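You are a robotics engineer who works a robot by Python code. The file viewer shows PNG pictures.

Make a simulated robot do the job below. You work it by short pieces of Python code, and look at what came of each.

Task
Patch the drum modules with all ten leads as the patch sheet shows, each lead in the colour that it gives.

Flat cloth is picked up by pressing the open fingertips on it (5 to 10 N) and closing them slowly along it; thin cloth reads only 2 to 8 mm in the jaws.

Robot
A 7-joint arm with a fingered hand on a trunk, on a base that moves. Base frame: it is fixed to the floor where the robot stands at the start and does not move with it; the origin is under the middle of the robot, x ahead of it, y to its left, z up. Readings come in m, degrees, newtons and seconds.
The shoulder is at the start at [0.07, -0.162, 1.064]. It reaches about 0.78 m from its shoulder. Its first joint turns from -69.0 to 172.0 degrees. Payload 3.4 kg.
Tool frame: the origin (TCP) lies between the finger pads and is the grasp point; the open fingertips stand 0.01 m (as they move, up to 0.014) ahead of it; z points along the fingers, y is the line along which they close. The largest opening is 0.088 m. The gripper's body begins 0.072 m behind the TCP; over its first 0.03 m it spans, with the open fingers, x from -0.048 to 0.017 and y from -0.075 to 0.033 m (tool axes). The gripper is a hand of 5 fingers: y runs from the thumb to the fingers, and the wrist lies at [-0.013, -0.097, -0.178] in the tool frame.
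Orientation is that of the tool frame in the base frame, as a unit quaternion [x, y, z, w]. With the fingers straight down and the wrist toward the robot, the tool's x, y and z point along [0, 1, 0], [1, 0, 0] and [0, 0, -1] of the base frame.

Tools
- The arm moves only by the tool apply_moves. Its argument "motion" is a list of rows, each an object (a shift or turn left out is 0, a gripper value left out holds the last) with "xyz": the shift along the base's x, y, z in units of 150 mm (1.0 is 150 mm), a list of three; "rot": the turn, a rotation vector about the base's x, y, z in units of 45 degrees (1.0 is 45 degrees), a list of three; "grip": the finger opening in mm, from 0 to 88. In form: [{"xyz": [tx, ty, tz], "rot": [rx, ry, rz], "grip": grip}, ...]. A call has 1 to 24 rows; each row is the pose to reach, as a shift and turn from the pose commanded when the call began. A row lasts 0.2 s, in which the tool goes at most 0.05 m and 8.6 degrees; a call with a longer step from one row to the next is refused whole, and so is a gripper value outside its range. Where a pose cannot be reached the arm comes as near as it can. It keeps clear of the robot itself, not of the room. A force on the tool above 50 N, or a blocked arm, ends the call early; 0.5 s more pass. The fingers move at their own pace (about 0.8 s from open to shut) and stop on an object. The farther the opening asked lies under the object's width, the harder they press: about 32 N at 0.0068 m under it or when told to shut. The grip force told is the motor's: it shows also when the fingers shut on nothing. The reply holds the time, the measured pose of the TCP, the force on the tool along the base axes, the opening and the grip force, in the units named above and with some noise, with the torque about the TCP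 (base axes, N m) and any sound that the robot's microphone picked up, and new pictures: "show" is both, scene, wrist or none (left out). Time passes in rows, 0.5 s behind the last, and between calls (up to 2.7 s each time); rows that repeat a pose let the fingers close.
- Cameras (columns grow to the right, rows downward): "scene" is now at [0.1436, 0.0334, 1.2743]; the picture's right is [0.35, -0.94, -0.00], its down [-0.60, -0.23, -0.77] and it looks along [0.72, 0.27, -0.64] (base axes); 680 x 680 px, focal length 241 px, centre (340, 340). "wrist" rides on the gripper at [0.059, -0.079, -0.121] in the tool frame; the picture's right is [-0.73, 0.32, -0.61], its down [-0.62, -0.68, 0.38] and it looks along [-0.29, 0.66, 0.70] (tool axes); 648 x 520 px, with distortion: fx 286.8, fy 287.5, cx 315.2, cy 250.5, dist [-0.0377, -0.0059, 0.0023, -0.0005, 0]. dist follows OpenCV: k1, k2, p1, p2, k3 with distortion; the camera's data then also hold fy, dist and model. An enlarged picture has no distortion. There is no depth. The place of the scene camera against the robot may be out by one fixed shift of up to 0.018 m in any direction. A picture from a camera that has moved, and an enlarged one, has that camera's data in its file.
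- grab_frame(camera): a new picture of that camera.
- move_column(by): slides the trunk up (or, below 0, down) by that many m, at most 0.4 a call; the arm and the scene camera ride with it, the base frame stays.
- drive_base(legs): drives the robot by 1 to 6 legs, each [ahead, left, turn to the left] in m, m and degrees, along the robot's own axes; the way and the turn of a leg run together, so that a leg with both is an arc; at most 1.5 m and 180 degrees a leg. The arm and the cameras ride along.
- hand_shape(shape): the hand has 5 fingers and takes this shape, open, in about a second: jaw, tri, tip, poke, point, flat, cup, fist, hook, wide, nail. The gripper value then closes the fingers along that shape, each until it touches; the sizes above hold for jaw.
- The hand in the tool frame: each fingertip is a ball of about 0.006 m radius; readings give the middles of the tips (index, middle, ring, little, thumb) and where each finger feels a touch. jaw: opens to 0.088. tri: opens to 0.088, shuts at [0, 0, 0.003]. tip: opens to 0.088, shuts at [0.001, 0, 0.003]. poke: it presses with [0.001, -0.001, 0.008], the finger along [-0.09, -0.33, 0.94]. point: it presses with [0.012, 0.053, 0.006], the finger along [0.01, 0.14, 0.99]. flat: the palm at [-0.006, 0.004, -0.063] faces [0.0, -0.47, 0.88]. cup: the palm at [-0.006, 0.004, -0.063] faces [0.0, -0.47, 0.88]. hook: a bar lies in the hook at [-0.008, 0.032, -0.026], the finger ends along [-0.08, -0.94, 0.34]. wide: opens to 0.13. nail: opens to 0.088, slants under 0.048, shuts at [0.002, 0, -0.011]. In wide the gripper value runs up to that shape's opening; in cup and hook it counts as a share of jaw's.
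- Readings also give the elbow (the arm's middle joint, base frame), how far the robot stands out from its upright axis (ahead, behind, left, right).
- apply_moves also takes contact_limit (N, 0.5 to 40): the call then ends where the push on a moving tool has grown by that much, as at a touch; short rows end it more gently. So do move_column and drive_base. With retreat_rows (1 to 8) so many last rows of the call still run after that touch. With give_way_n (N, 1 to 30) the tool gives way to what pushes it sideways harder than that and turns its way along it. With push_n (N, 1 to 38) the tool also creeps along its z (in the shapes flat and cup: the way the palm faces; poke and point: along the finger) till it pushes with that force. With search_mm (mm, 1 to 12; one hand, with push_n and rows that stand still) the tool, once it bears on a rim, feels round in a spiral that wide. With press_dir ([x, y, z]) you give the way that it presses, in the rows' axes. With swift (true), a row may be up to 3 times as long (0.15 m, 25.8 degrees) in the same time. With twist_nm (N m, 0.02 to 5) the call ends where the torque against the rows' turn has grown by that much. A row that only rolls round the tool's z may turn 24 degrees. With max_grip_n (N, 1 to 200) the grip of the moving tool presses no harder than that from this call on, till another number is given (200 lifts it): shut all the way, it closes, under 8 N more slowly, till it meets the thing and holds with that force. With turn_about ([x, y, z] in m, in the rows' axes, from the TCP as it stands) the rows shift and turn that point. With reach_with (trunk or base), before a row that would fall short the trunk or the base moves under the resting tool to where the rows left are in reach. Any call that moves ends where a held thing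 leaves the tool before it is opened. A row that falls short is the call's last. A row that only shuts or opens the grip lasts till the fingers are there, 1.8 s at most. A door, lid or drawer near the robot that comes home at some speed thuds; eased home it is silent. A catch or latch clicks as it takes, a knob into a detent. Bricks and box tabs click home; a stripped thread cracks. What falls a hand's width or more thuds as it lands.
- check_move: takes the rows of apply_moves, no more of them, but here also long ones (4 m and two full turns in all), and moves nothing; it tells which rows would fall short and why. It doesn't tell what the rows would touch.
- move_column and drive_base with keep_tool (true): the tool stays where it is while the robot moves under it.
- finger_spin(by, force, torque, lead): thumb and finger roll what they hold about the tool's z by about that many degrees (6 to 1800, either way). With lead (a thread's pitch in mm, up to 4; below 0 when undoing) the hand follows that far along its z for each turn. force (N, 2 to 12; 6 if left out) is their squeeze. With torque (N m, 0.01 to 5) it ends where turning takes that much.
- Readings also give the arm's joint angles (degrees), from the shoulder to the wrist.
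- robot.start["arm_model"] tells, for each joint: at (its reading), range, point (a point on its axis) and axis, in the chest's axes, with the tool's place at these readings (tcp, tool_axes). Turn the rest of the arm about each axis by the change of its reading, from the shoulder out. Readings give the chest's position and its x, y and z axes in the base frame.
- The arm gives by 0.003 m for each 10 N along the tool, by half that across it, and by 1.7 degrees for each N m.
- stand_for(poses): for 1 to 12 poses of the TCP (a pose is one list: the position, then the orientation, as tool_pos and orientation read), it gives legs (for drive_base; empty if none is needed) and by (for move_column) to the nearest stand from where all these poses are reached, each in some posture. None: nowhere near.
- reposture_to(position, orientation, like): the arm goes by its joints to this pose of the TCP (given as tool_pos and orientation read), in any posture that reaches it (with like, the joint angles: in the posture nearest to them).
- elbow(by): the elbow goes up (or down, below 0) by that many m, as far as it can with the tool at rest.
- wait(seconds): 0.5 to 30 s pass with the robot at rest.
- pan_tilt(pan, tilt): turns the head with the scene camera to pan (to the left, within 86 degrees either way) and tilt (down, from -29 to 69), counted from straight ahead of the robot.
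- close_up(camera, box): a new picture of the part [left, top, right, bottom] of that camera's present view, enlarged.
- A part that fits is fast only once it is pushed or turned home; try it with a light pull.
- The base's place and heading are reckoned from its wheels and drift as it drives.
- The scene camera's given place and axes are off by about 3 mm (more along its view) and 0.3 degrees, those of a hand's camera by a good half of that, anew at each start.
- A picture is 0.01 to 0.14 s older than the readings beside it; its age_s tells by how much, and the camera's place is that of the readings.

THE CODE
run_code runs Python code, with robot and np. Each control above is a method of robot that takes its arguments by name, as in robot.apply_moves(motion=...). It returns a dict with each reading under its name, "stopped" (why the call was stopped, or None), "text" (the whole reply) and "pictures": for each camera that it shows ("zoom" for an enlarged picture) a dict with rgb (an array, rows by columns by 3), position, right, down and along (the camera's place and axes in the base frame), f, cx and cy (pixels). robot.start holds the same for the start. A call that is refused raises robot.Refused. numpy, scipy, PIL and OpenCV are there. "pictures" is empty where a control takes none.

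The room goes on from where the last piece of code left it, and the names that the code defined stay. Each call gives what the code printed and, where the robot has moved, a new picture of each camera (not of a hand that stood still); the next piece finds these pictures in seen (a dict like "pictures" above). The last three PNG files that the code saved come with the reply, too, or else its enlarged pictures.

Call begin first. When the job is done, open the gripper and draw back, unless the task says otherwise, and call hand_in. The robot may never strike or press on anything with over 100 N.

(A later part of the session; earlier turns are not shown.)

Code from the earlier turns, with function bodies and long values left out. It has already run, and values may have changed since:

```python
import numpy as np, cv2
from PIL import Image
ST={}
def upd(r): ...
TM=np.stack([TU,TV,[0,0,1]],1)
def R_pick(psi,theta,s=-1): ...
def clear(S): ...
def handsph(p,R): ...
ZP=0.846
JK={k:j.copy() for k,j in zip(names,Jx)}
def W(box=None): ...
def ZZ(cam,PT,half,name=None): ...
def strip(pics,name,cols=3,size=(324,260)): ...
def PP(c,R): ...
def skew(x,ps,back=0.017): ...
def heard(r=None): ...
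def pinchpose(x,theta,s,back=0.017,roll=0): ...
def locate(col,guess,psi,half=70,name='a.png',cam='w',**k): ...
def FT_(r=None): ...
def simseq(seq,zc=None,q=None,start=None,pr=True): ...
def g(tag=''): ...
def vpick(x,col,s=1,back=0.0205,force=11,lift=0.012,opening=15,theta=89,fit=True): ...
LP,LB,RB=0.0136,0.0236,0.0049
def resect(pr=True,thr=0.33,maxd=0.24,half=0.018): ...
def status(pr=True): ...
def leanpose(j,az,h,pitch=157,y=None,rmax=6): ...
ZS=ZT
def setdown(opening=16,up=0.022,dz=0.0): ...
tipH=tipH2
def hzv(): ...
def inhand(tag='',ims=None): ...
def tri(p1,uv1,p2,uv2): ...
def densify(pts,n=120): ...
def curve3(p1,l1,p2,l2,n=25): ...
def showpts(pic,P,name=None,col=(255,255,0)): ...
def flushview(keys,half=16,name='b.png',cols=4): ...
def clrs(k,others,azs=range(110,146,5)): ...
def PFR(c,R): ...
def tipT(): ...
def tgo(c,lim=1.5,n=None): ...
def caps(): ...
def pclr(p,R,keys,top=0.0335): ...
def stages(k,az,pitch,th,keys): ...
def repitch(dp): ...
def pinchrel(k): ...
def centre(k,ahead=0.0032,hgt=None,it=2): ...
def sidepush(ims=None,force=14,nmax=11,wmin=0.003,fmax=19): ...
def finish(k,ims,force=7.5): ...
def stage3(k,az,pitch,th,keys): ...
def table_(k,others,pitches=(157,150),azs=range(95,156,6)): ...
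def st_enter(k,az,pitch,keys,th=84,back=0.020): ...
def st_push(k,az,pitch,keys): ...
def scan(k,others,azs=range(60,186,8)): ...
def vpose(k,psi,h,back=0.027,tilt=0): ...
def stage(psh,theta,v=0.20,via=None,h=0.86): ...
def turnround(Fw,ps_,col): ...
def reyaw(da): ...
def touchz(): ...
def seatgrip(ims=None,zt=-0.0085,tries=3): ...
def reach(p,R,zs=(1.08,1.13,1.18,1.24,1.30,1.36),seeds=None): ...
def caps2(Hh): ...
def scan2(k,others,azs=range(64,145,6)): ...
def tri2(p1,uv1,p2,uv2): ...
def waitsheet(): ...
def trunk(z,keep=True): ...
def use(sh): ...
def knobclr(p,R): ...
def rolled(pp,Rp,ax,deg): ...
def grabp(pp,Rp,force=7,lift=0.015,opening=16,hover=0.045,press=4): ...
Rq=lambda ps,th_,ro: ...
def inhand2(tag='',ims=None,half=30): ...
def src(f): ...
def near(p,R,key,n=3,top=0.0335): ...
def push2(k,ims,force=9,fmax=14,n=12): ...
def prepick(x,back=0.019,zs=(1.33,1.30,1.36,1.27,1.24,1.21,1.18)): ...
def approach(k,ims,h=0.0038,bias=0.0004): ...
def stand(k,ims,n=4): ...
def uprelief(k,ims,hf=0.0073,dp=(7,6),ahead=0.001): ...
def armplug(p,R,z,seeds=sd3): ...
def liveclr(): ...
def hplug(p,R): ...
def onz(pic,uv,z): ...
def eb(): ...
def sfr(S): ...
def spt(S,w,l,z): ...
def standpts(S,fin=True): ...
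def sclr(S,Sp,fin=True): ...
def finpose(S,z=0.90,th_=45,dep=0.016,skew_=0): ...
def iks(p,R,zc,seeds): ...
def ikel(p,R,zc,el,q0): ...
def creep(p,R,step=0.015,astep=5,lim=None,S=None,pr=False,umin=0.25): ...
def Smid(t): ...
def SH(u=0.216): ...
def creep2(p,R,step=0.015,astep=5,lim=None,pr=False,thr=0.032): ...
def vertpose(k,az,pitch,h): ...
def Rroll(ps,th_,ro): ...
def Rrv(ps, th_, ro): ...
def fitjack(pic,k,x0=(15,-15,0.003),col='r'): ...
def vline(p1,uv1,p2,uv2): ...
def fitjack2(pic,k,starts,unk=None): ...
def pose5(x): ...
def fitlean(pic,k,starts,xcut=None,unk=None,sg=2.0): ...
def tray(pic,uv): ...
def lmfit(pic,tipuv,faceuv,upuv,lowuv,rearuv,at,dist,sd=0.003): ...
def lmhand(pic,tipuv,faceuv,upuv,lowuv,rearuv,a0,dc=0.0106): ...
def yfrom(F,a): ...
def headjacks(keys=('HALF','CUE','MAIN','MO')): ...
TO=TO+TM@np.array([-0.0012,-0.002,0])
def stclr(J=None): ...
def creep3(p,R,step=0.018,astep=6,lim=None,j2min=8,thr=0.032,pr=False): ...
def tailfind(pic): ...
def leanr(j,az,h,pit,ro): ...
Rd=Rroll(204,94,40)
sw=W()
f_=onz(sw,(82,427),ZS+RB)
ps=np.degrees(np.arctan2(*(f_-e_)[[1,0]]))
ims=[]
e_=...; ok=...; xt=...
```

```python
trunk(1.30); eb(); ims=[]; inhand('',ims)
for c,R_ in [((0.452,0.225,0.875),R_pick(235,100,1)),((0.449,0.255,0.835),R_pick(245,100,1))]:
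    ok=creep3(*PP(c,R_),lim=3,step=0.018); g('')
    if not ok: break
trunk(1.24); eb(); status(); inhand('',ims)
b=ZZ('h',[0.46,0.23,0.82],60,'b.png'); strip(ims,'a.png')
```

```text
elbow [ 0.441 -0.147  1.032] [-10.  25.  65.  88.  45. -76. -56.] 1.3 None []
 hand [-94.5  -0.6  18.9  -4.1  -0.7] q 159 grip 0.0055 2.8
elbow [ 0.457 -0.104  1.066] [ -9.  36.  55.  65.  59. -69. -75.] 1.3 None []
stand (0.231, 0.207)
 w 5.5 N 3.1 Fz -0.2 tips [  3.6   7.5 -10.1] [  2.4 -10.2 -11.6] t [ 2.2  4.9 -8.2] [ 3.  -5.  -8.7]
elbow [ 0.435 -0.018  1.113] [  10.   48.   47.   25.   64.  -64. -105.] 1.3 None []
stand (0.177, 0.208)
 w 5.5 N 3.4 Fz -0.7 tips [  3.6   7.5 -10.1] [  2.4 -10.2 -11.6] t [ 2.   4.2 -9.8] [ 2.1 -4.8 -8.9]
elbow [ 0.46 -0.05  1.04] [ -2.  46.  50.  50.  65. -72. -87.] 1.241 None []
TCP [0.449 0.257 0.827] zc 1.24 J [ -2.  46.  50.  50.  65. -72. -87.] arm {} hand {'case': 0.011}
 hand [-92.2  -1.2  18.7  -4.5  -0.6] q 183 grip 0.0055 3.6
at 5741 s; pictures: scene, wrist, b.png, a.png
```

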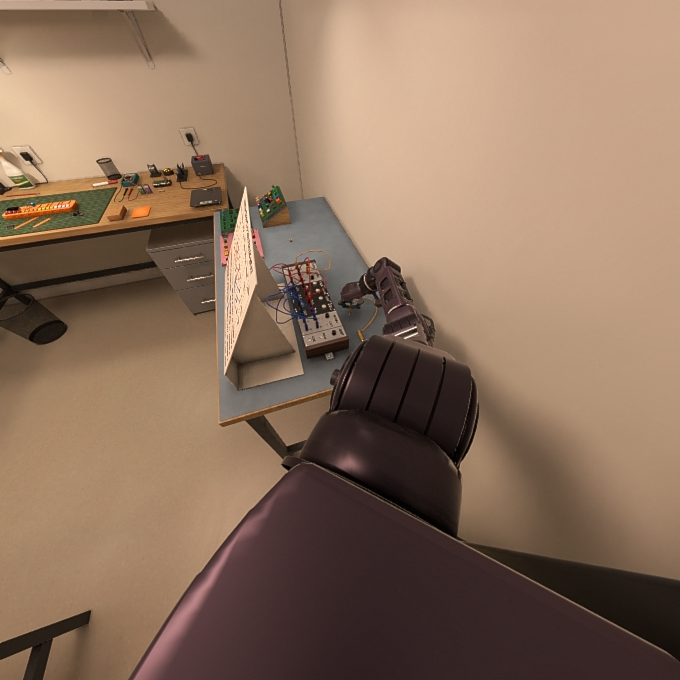

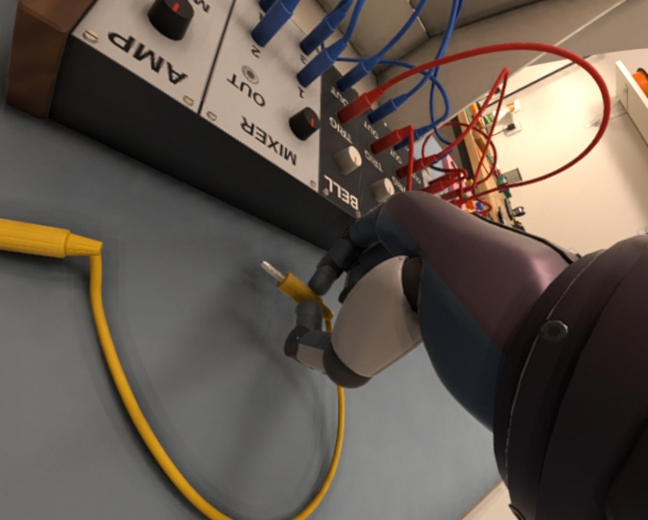

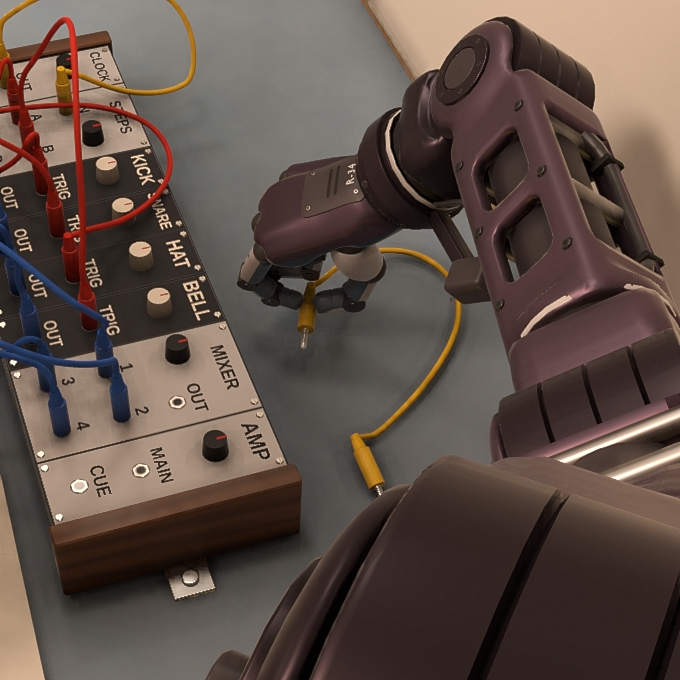

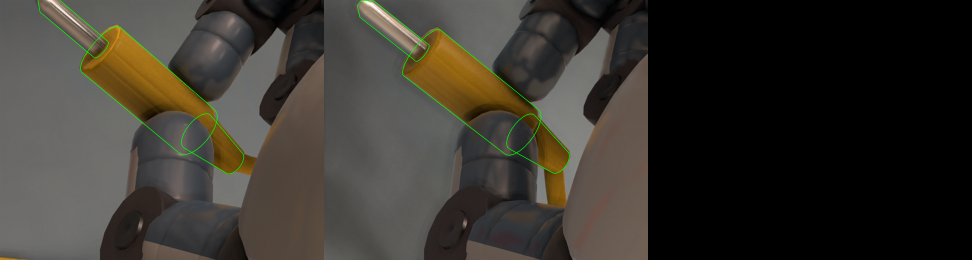

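```python
ok=creep3(*PP((0.451,0.255,0.822),R_pick(245,93,1)),lim=3); g('')
uv,ps=setdown(opening=16,up=0.016); print(uv,ps); eb()
x,q_=locate('y',uv,ps,name='b.png',search=0.012,dpsi=24)
b=ZZ('h',[0.46,0.20,0.82],50,'a.png')
```

```text
elbow [ 0.442 -0.013  1.072] [  9.  52.  44.  29.  65. -74. -95.] 1.241 None []
stand (0.187, 0.21)
 w 5.5 N 2.8 Fz -0.3 tips [  3.6   7.5 -10.1] [  2.4 -10.2 -11.6] t [ 3.6  4.4 -8.7] [ 2.2 -4.9 -9.3]
plan2 ['.'] margin 0.043 t 3.2
TCP [0.453 0.257 0.823] zc 1.24 J [  5.  52.  43.  35.  69. -75. -91.] arm {'wall': 0.041} hand {'case': 0.013}
[0.4438 0.2369] -113.60165733661198
elbow [ 0.453 -0.019  1.068] [  5.  52.  43.  35.  69. -75. -91.] 1.241 None []
plug [   0.4455    0.2413 -103.0155] fit 0.52 228
at 5749 s; pictures: scene, wrist, b.png, a.png
```

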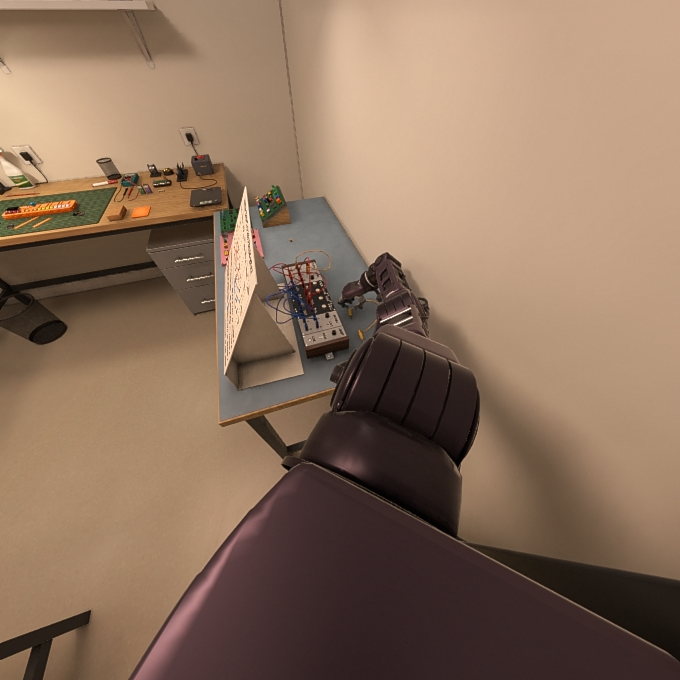

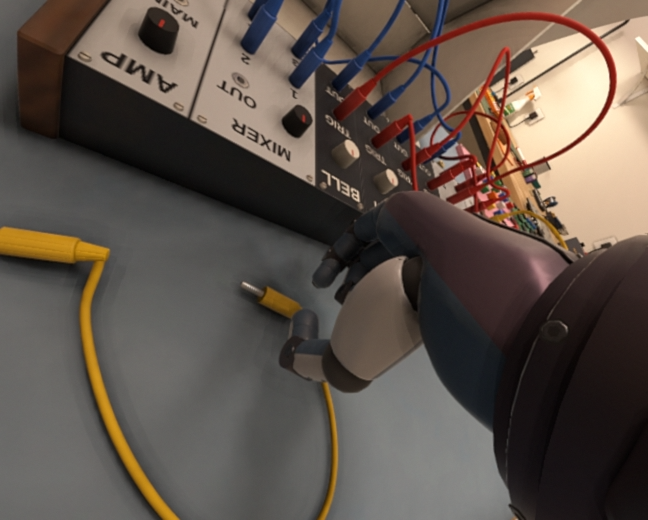

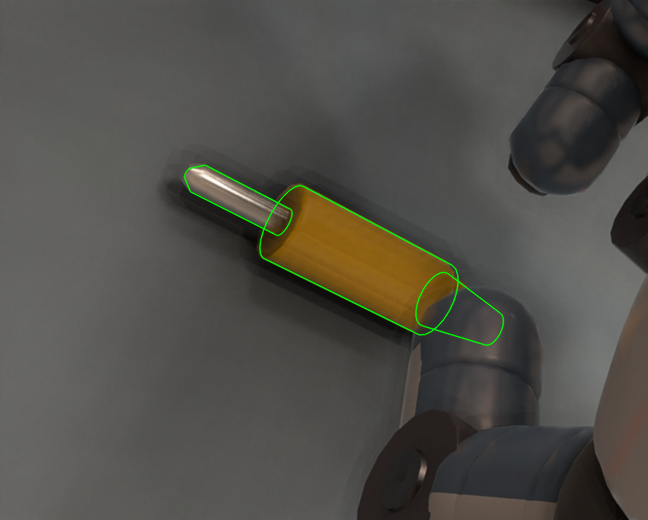

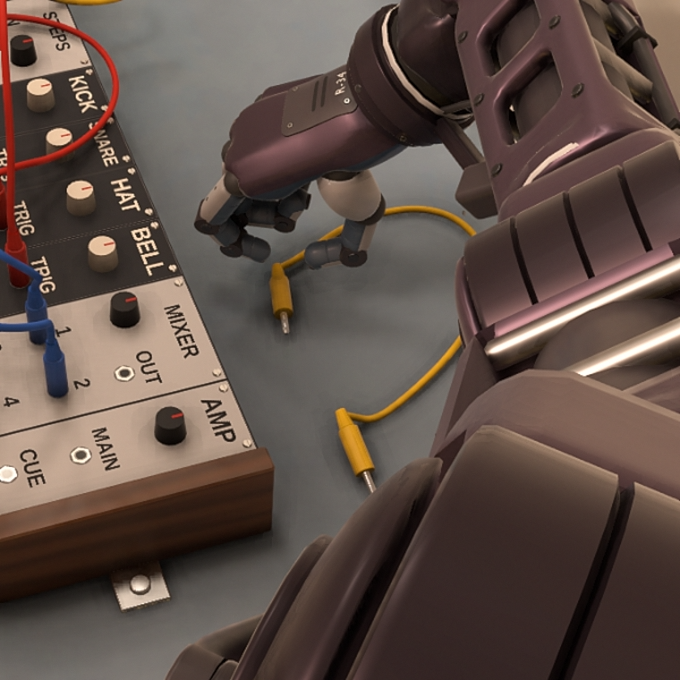

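```python
trunk(1.17); eb()
xs=skew(x,-108,back=0.0195); pp,Rp=pinchpose(xs,82,1,back=0.0195); cl=clear(handsph(pp,Rp)); print(cl['case'],cl['wall']); simseq([(pp+[0,0,0.025],Rp),(pp,Rp)])
ok=creep3(pp+[0,0,0.025],Rp,lim=3,astep=4); status()
x,q_=locate('y',x[:2],x[2],name='b.png')
```

```text
elbow [ 0.489 -0.035  1.009] [ -6.  55.  46.  54.  74. -81. -76.] 1.172 None []
0.008 0.017
[0.45  0.261 0.82 ] [ 33.  67. -17.   9. 105. -81. -96.] err 0.0104 arm {'wall': 0.035} hand {'wall': 0.017, 'table': 0.024, 'case': 0.01}
[0.45  0.261 0.795] [ 33.  65. -14.   7. 103. -81. -99.] err 0.0179 arm {'wall': 0.048} hand {'wall': 0.017, 'table': -0.001, 'case': 0.008}
elbow [0.437 0.03  1.078] [ 30.  70. -35.  12. 127. -81. -97.] 1.17 None []
stand (0.169, 0.213)
TCP [0.449 0.259 0.82 ] zc 1.17 J [ 30.  70. -35.  12. 127. -81. -97.] arm {'wall': 0.03} hand {'wall': 0.018, 'case': 0.01}
plug [   0.4448    0.2408 -102.8387] fit 0.26 216
at 5756 s; pictures: scene, wrist, b.png
```

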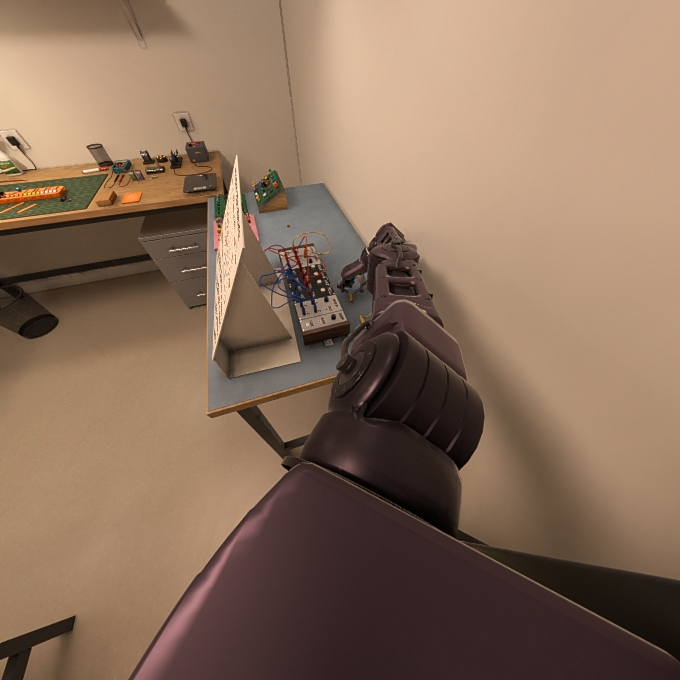

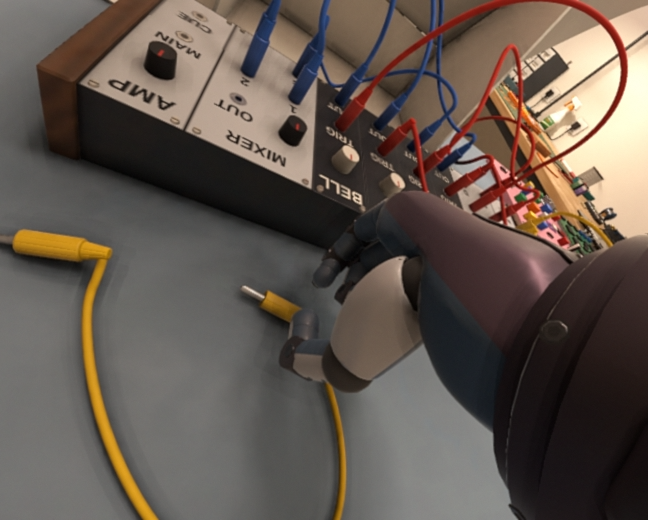

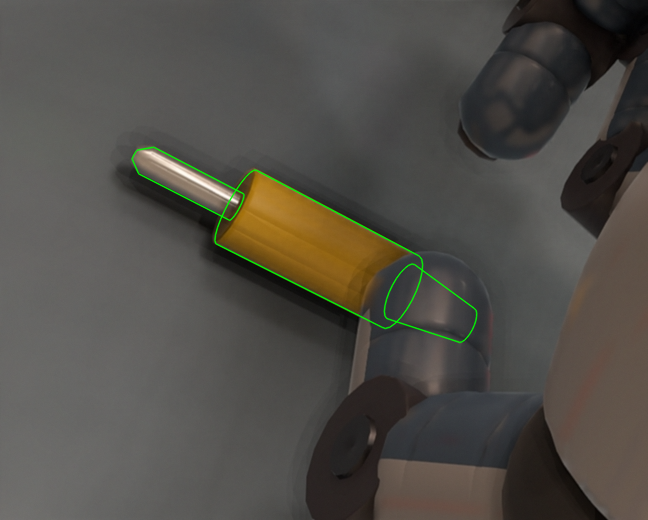

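```python
ok=creep3(*PP((0.455,0.235,0.85),R_pick(-112,96,1)),lim=3,astep=4,step=0.012); status()
for dv_ in (0.03,0.05,0.07):
    print(dv_,reach(pp-[0,dv_,0.003],Rp,zs=(1.15,1.2,1.24,1.28),seeds=[[-5,50,50,50,70,-75,-90]]),reach(pp-[0,dv_,-0.025],Rp,zs=(1.2,1.24,1.28),seeds=[[-5,50,50,50,70,-75,-90]]))
```

```text
[e-] [e-] creep stop 3 1 0.243 0.205 0.003
elbow [ 0.544 -0.065  1.056] [-37.  63.  43.  65. 102. -64. -74.] 1.171 None []
TCP [0.457 0.238 0.839] zc 1.17 J [-37.  63.  43.  65. 102. -64. -74.] arm {'wall': 0.003} hand {}
0.03 [(1.15, 0.029, 35, -81)] [(1.2, 0.029, 25, -81)]
0.05 [(1.15, 0.025, 48, -81), (1.2, 0.029, 32, -81)] [(1.2, 0.029, 42, -81), (1.24, 0.029, 26, -81)]
0.07 [(1.15, 0.019, 57, -81), (1.2, 0.029, 46, -81), (1.24, 0.029, 30, -81)] [(1.2, 0.023, 53, -81), (1.24, 0.029, 42, -81), (1.28, 0.029, 19, -80)]
at 5763 s; pictures: scene, wrist
```

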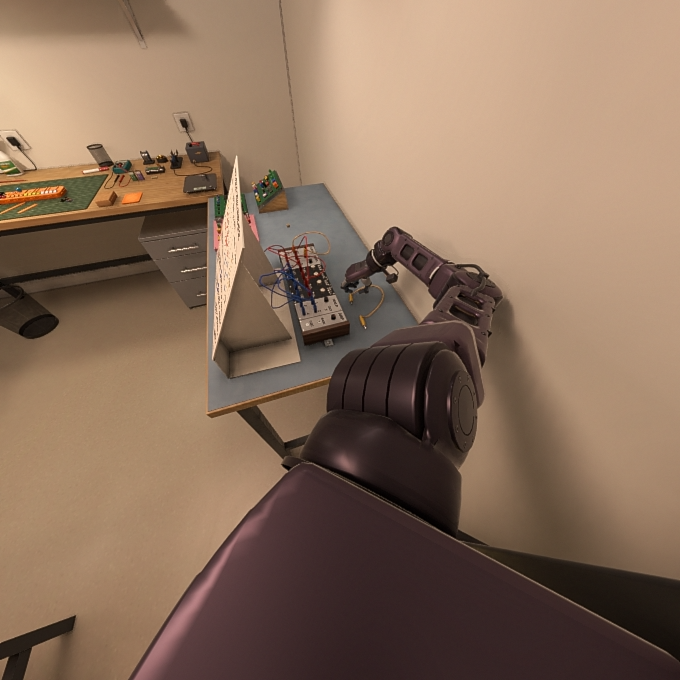

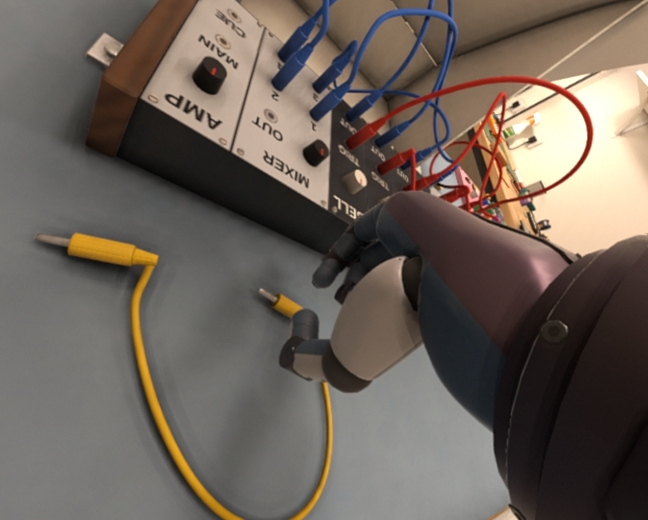

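```python
upd(robot.elbow(by=-0.045)); eb(); status()
r=upd(robot.move_column(by=0.11)); eb()
ok=creep3(*PP((0.46,0.20,0.89),R_pick(-116,100,1)),lim=3,astep=4,step=0.012); status()
HJ0=headjacks(('CUE','MAIN','MO'))
```

```text
elbow [ 0.514 -0.067  1.014] [-21.  55.  50.  66.  83. -78. -73.] 1.169 None []
TCP [0.457 0.238 0.84 ] zc 1.17 J [-21.  55.  50.  66.  83. -78. -73.] arm {'wall': 0.028} hand {}
elbow [ 0.517 -0.067  1.12 ] [-21.  55.  50.  66.  83. -78. -73.] 1.28 None []
[e-] [e-] elbow [ 0.5   -0.116  1.068] [-21.  41.  54.  71.  73. -72. -77.] 1.28 None []
stand (0.251, 0.207)
TCP [0.463 0.204 0.88 ] zc 1.28 J [-21.  41.  54.  71.  73. -72. -77.] arm {'wall': 0.033} hand {}
CUE 0.88 [ 0.3 -1.7]
MAIN 0.93 [ 0.4 -1.6]
MO 0.93 [ 0.1 -1.5]
at 5775 s; pictures: scene, wrist, 11840_zoom.png, 11842_zoom.png, 11844_zoom.png
```

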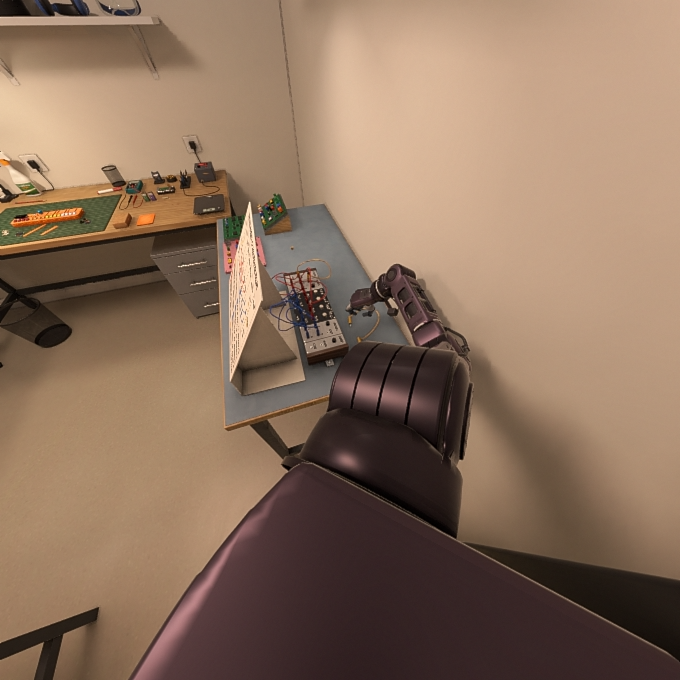

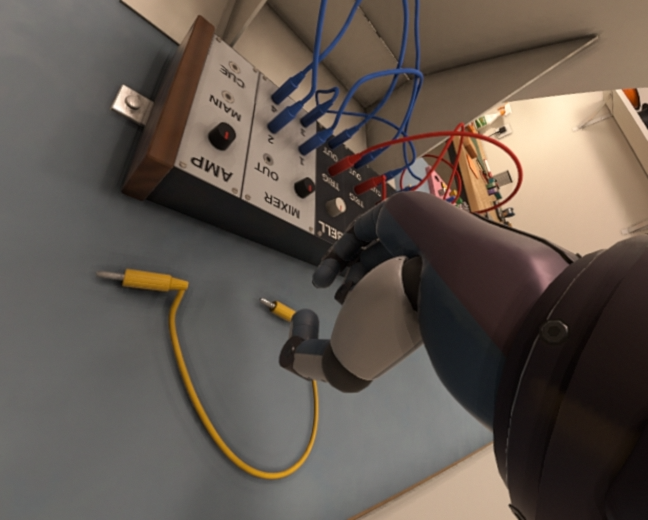

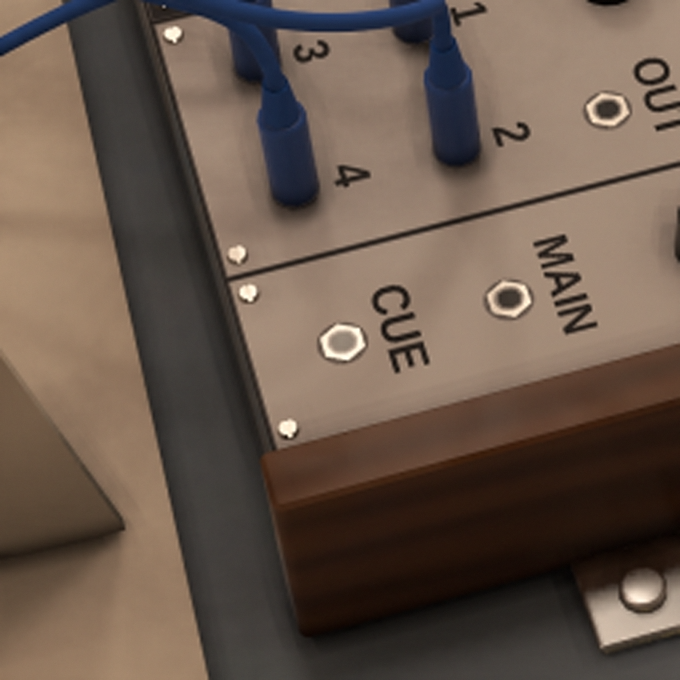

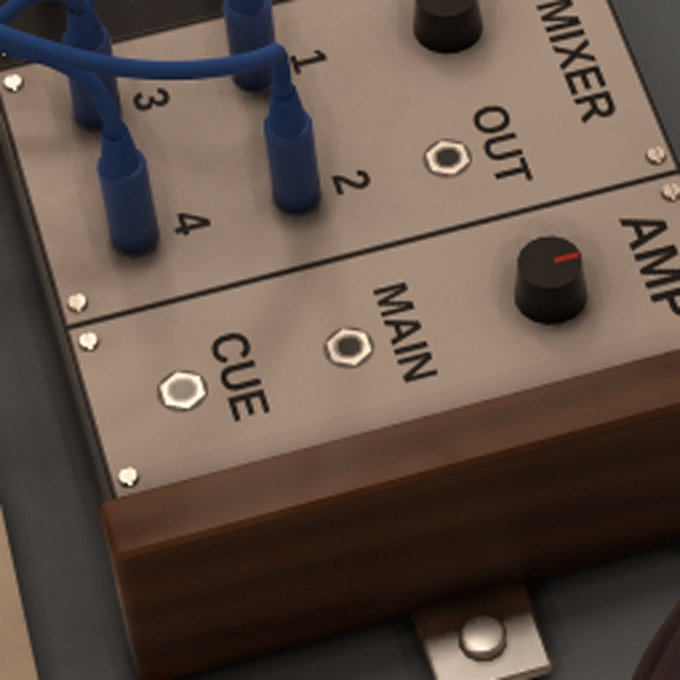

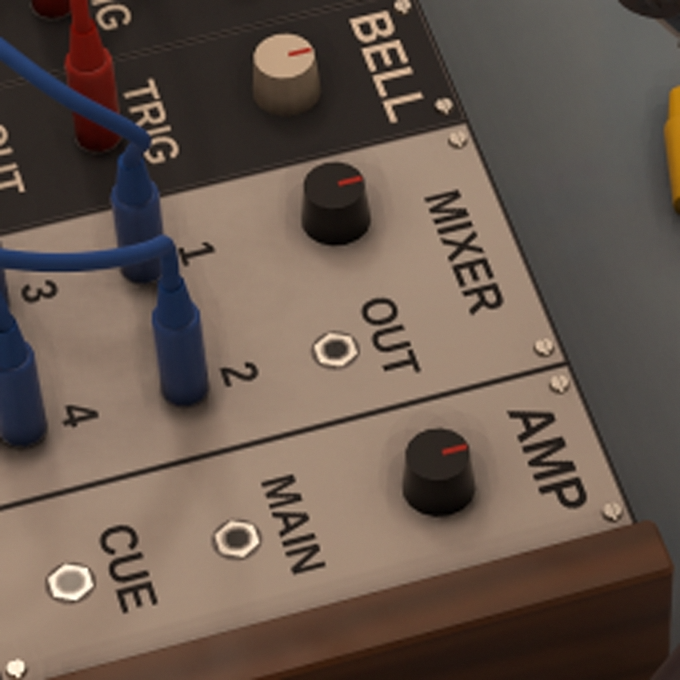

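```python
def drive(dv_):
    global TO
    h=np.radians(ST['r']['robot x, y, heading'][2]); dB=TM@np.array([0,dv_,0]); leg=[float(dB[:2]@[np.cos(h),np.sin(h)]),float(dB[:2]@[-np.sin(h),np.cos(h)]),0]
    r=upd(robot.drive_base(legs=[leg],contact_limit=5)); print(r['stopped'],r['robot x, y, heading'],heard()); eb(); status()
    HJ=headjacks(('CUE','MAIN','MO')); ds=[v_[1] for v_ in HJ.values() if v_[0]>0.6]
    if ds:
        d=np.mean(ds,0)-[0.0002,-0.0016]; TO=TO+TM@np.r_[d,0]; print('shift',d*1000)
drive(0.085); q,n=resect(True,maxd=0.3)
x,q_=locate('y',x[:2],x[2],name='b.png',cam='h',half=20)
```

```text
None [0.6611, -0.41, 143.2] []
elbow [ 0.5   -0.033  1.068] [-21.  40.  54.  72.  73. -72. -77.] 1.281 None []
TCP [0.462 0.288 0.879] zc 1.28 J [-21.  40.  54.  72.  73. -72. -77.] arm {'wall': 0.036} hand {}
CUE 0.94 [ 0.6 -0.2]
MAIN 0.96 [ 0.7 -0.1]
MO 0.94 [0.5 0. ]
shift [0.4 1.5]
resect ['MO'] shift [-0.2  0.3  0.2] [ 0.02  0.04 -0.02] res 0.1
plug [   0.4448    0.2388 -102.833 ] fit 0.8 179
at 5777 s; pictures: scene, wrist, b.png
```

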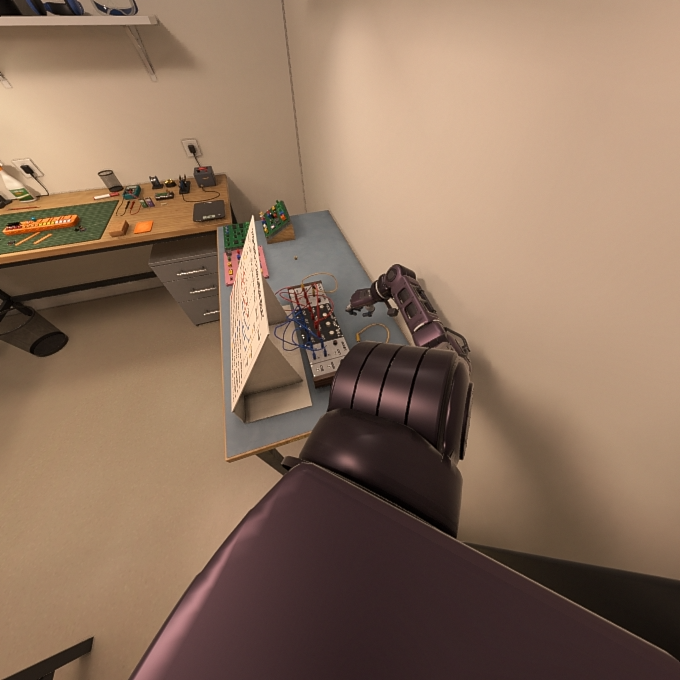

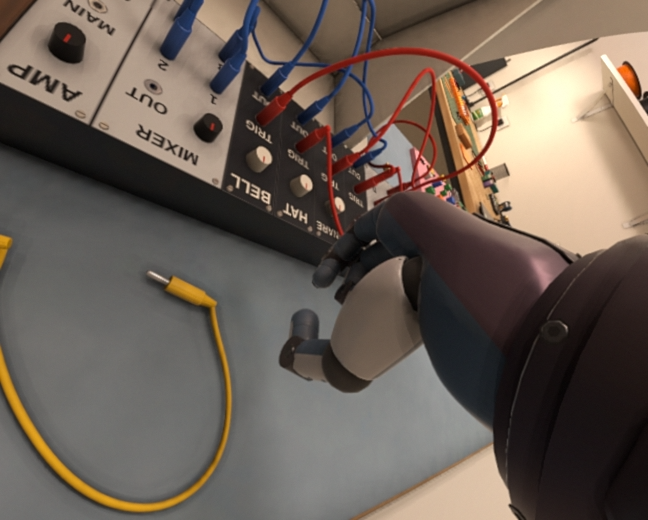

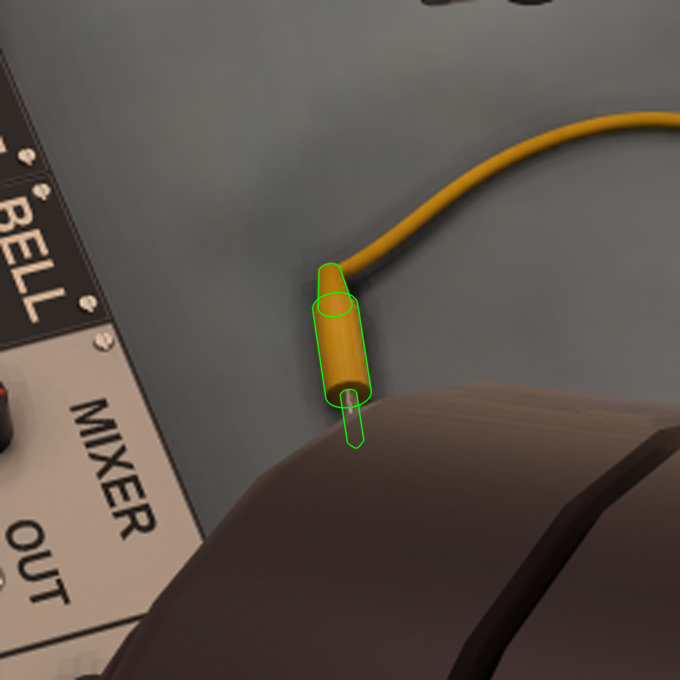

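```python
xs=skew(x,-110,back=0.0195); pp,Rp=pinchpose(xs,84,1,back=0.0195); simseq([(pp+[0,0,0.025],Rp),(pp-[0,0,0.004],Rp)])
ok=creep3(*PP((0.452,0.26,0.85),R_pick(-112,92,1)),lim=3,astep=4,step=0.012) and creep3(pp+[0,0,0.025],Rp,lim=3,astep=4,step=0.012); status()
x,q_=locate('y',x[:2],x[2],name='b.png')
```

```text
[0.449 0.259 0.82 ] [ -7.  46.  45.  43.  75. -81. -90.] err 0.0000 arm {'wall': 0.031} hand {'wall': 0.019, 'table': 0.024, 'case': 0.009}
[0.449 0.259 0.791] [   0.   48.   41.   27.   74.  -78. -100.] err 0.0000 arm {'wall': 0.031} hand {'wall': 0.019, 'table': -0.005, 'case': 0.007}
elbow [ 0.505 -0.021  1.078] [-22.  44.  44.  62.  84. -70. -82.] 1.281 None []
stand (0.186, 0.214)
elbow [0.489 0.018 1.096] [-14.  51.  32.  44.  93. -74. -89.] 1.281 None []
stand (0.173, 0.214)
TCP [0.451 0.258 0.821] zc 1.28 J [-14.  51.  32.  44.  93. -74. -89.] arm {'wall': 0.03} hand {'wall': 0.017, 'case': 0.011}
plug [   0.4444    0.2403 -102.8961] fit 0.33 213
at 5783 s; pictures: scene, wrist, b.png
```

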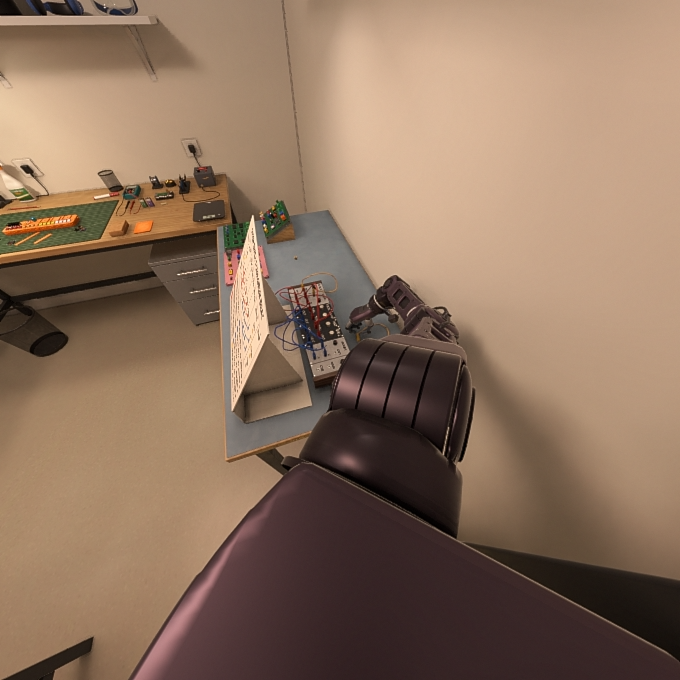

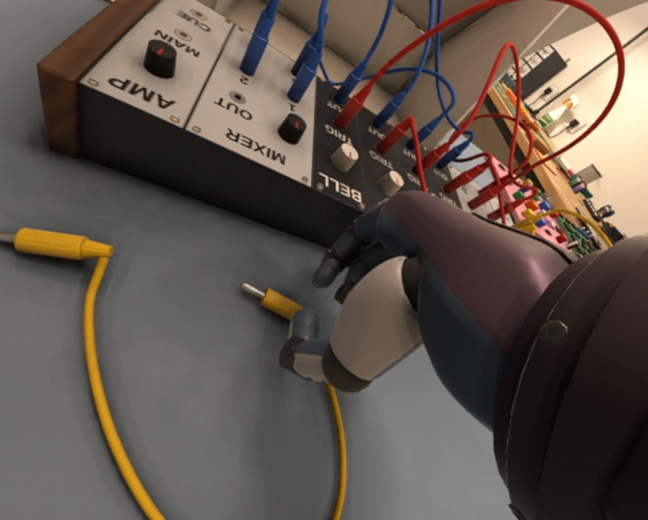

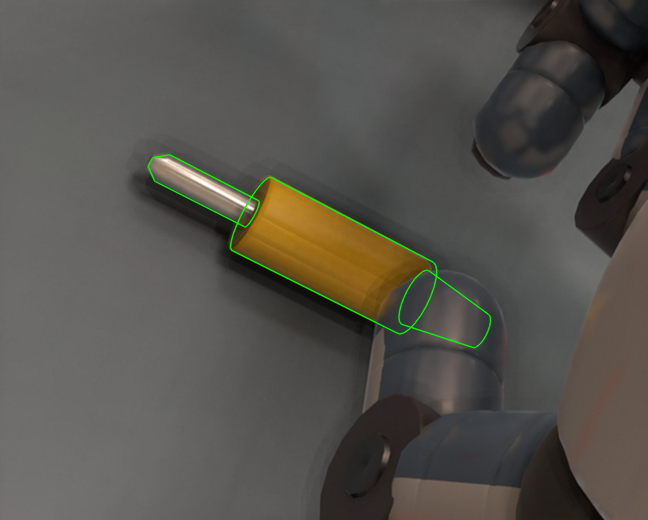

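```python
trunk(1.26); eb()
xs=skew(x,-110,back=0.0195)
vpick(xs,'y',back=0.0195,force=6,theta=84); status(); eb()
```

```text
elbow [0.49  0.006 1.066] [-14.  47.  44.  51.  82. -81. -85.] 1.259 None []
TCP [0.449 0.259 0.819] zc 1.26 J [-13.  47.  43.  50.  81. -80. -85.] arm {'wall': 0.031} hand {'case': 0.009}
down: err mm [ 1.3  0.7 -0.1] F [1.6, 0.4, 4.5]
lift w 5.7 N 6.0 Fz 0.0 tips [  3.3   7.1 -11.4] [  1.9 -10.6 -12. ] t [  1.9   2.9 -11.2] [  2.   -6.1 -10.8]
in hand [-81.2  -5.9  19.9  -2.5  -0.8] off [-0.5  0.4  3.3] 195
TCP [0.449 0.259 0.806] zc 1.26 J [-18.  53.  28.  46.  99. -71. -88.] arm {'wall': 0.03} hand {'wall': 0.019, 'table': 0.01, 'case': 0.008}
elbow [0.498 0.014 1.081] [-18.  53.  28.  46.  99. -71. -88.] 1.259 None []
at 5795 s; pictures: scene, wrist, pick.png
```

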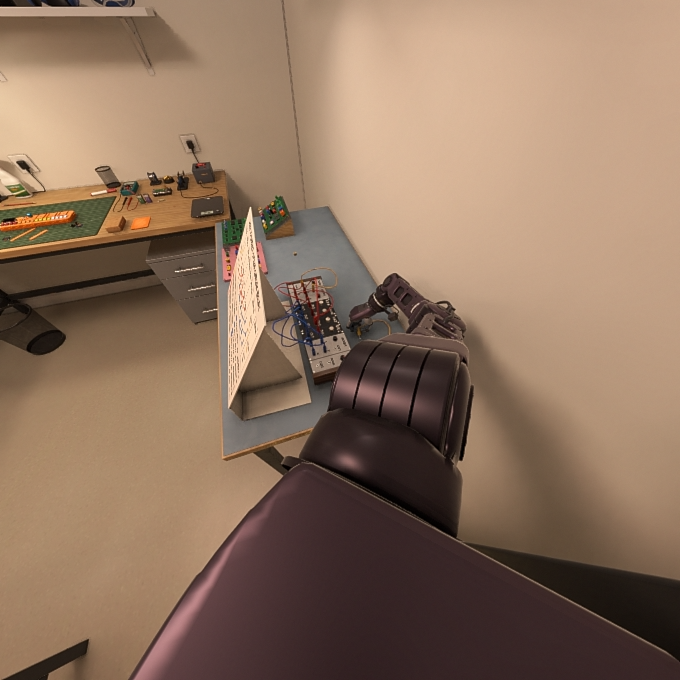

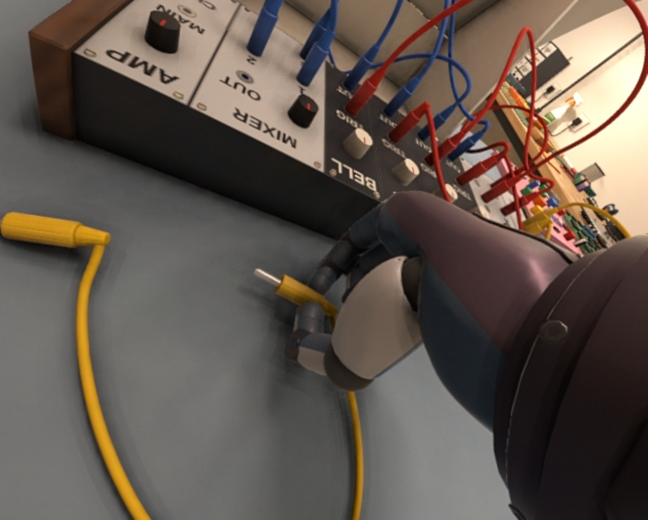

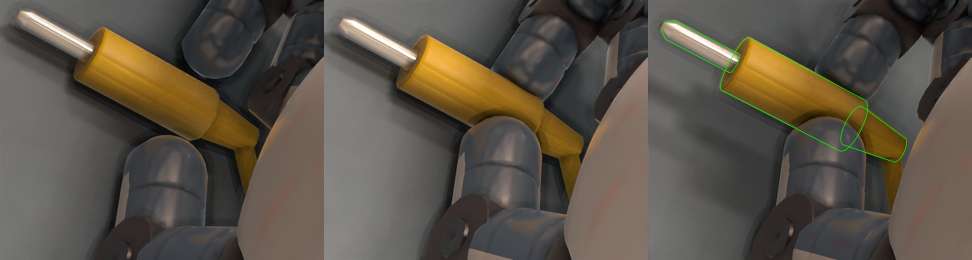

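```python
upd(robot.elbow(by=-0.025)); r=upd(robot.move_column(by=0.04)); eb(); g('')
k='MO'; j=JK[k]; az=126
for w in [PP([0.44,0.245,0.875],R_pick(-108,103,1)),PP([0.42,0.23,0.905],R_pick(-92,122,1)),PP([0.39,0.21,0.915],R_pick(-68,142,1))]:
    ok=creep3(*w,lim=3,step=0.018,astep=7); g('')
    if not ok: break
ims=[]; inhand('',ims); b=ZZ('h',[0.42,0.18,0.85],70,'b.png'); strip(ims,'a.png')
```

```text
elbow [0.48  0.012 1.102] [-12.  47.  42.  46.  82. -79. -88.] 1.299 None []
 w 4.8 N 5.8 Fz 1.0 tips [  3.1   7.5 -10. ] [  2.4 -10.5 -11.5] t [ 2.5  3.2 -9.7] [ 3.6 -7.3 -9.9]
[e-] elbow [ 0.506 -0.071  1.079] [-27.  35.  50.  78.  77. -66. -84.] 1.299 None []
stand (0.202, 0.198)
 w 4.5 N 5.7 Fz -0.3 tips [  3.1   7.5 -10. ] [  1.7 -11.2 -12.5] t [  4.    3.2 -10.1] [  2.1  -5.5 -10.4]
elbow [ 0.508 -0.113  1.066] [ -32.   28.   54.   92.   81.  -63. -106.] 1.299 None []
stand (0.209, 0.171)
 w 4.6 N 5.9 Fz -0.3 tips [  3.1   7.5 -10. ] [  2.6 -11.4 -11.4] t [ 3.6  2.7 -9.8] [  3.1  -6.3 -10.2]
elbow [ 0.509 -0.127  1.063] [ -33.   26.   53.   89.  100.  -67. -145.] 1.299 None []
stand (0.211, 0.14)
 w 4.6 N 6.0 Fz -0.9 tips [  2.4   6.9 -10.8] [  3.1 -12.1 -10.6] t [  3.5   3.6 -10.4] [  2.4  -7.6 -10.3]
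 hand [-82.9  -2.3  21.1  -1.8  -2.2] q 229 grip 0.0046 6.0
at 5809 s; pictures: scene, wrist, b.png, a.png
```

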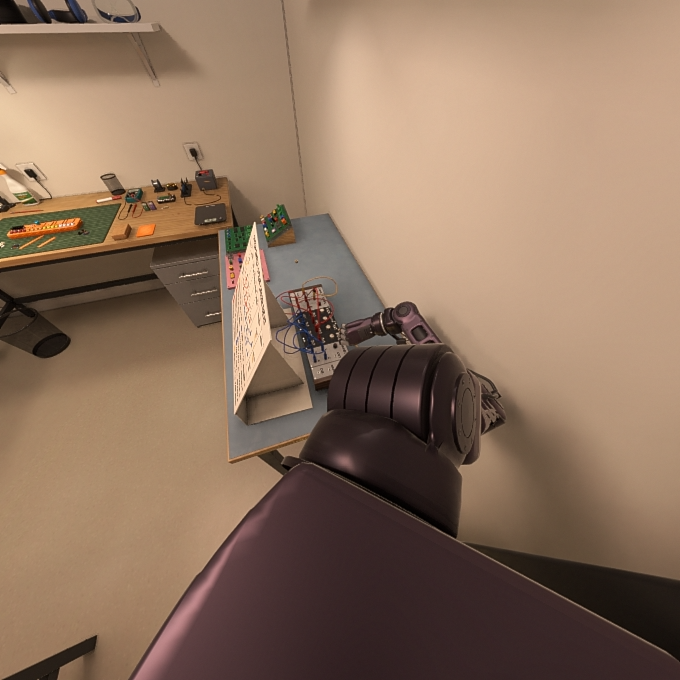

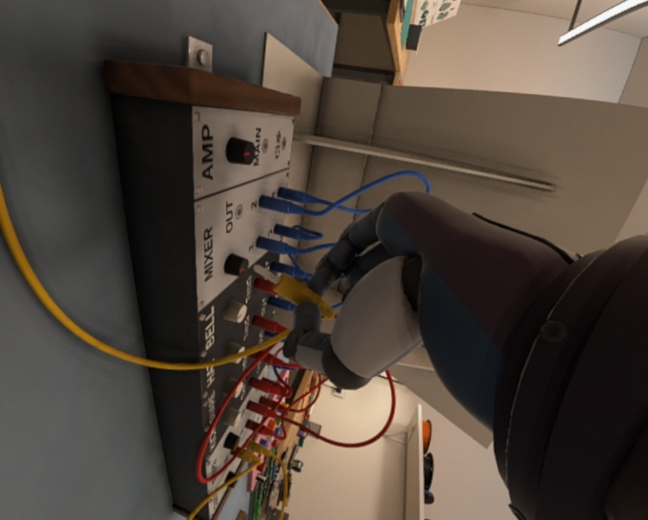

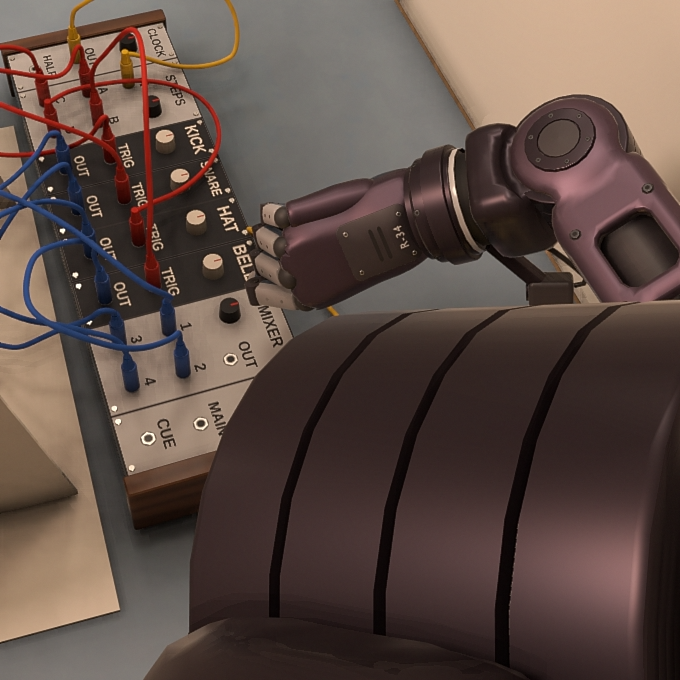

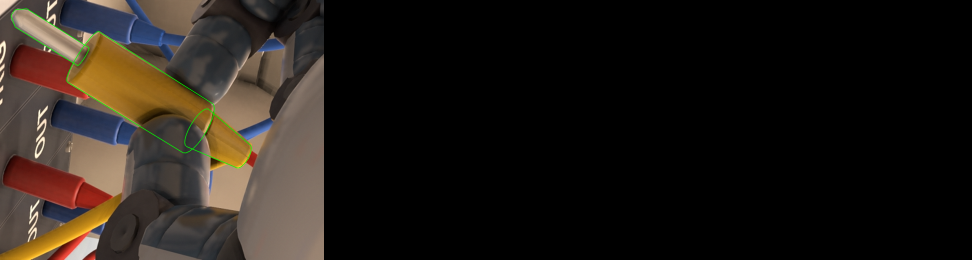

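```python
ok=creep3(*leanpose([j[0]+0.012,j[1]+0.004],az-2,0.028,150),lim=2.5); g('')
trunk(1.265); eb()
ok=creep3(*leanpose(j,az,0.013,155),lim=2.5,astep=4,step=0.01); g(''); print(FT_().round(1))
ims=[]; ST.pop('reg',None); inhand2('MO',ims); e,dv,side,ax=tipH(k); ims.append(W([170,170,390,346])); strip(ims,'a.png')
print({a:round(b*1000,1) for a,b in pclr(*leanpose(j,az,-0.002,155),['1','2']).items()})
```

```text
elbow [ 0.506 -0.107  1.065] [ -31.   29.   46.   82.  112.  -70. -162.] 1.299 None []
stand (0.208, 0.11)
 w 5.1 N 6.1 Fz 0.6 tips [  2.4   6.9 -10.8] [  3.1 -12.1 -10.6] t [  2.4   3.3 -10. ] [  2.6  -7.  -10.1]
elbow [ 0.479 -0.114  1.014] [ -26.   24.   56.   88.  102.  -80. -152.] 1.264 None []
elbow [ 0.486 -0.119  1.014] [ -27.   24.   52.   86.  107.  -77. -162.] 1.265 None []
stand (0.196, 0.097)
 w 5.1 N 6.1 Fz -0.5 tips [ 3.7  7.4 -9.5] [  1.5 -10.7 -12.1] t [ 2.6  2.6 -8.9] [  3.   -5.9 -10. ]
[-0.3  0.2 -0.5]
MO hand [-83.   -5.3  20.7  -3.   -1.2] q 214 grip 0.0051 6.1
   refined [-83.5  -5.7  20.7  -3.2  -1.1] 369
tip [ 0.6  3.  11.8] depth 0.5 side -3.0 n 2 reg [ 2.  1. -0.] axis [ 13.5 -12.8] camz 37
{'1': np.float64(28.6), '2': np.float64(6.4)}
at 5816 s; pictures: scene, wrist, a.png
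```

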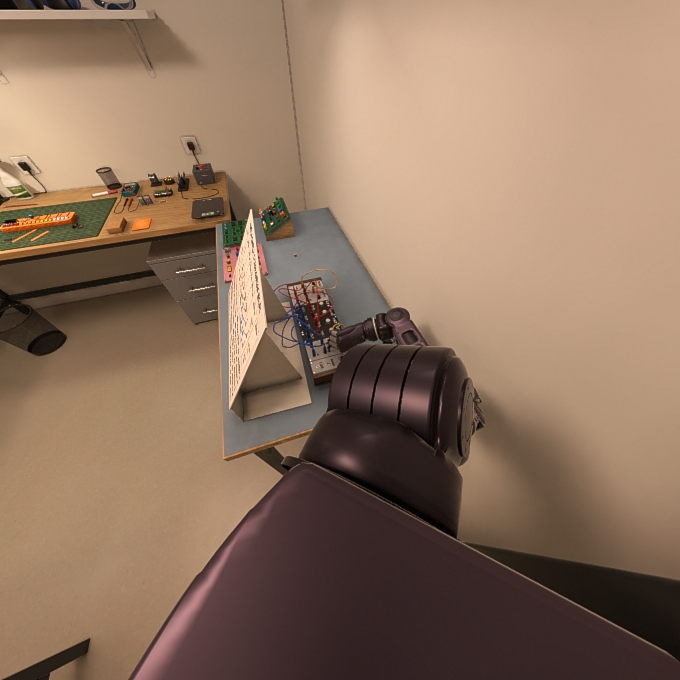

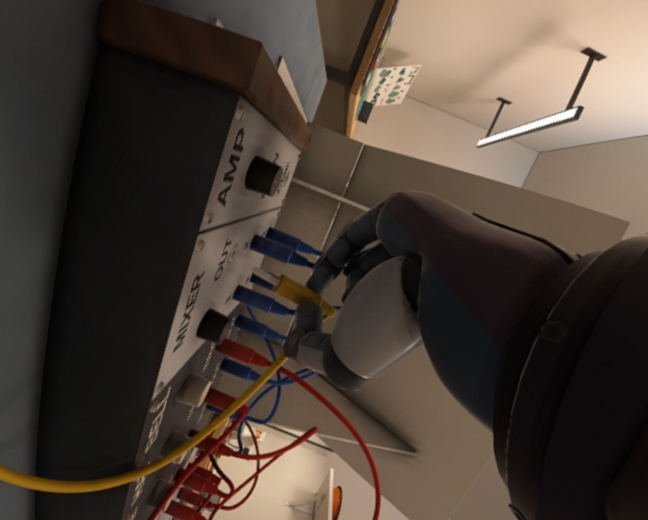

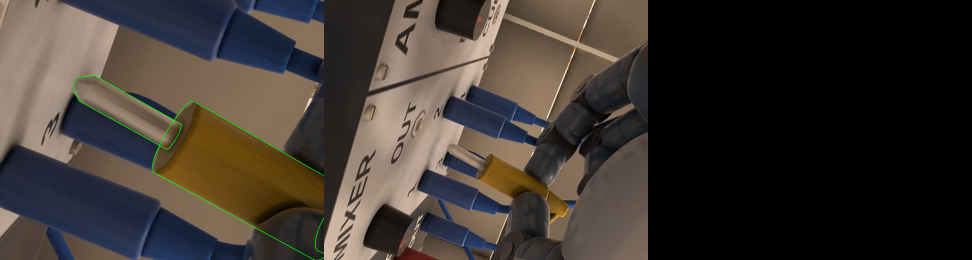

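```python
ims=[]; e,dv,side,ax=approach(k,ims,h=0.0035,bias=0.0004); g('')
ims.append(ZZ('w',[*JK[k],ZP+0.004],18)); strip(ims,'a.png'); Image.fromarray(ims[-1]['rgb']).save('b.png')
```

```text
tip [ 0.5  3.  11.8] depth 0.5 side -3.0 n 2 reg [ 2.  1. -0.] axis [ 13.5 -12.8] camz 37
[-0.3  0.2  0.5] None
 hand [-83.   -4.5  20.9  -2.7  -1.5] q 203 grip 0.0051 5.7
   refined [-83.4  -4.8  21.   -2.6  -1.5] 353
tip [ 0.8 -1.2  4.4] depth -1.2 side 0.9 n 1 reg [ 2.  1. -0.] axis [ 13.  -13.2] camz 29
 w 5.1 N 5.7 Fz 0.5 tips [ 3.7  7.4 -9.5] [  3.2  -9.7 -12.1] t [ 2.7  3.2 -8.5] [ 2.9 -5.4 -9.5]
at 5818 s; pictures: scene, wrist, a.png, b.png
```

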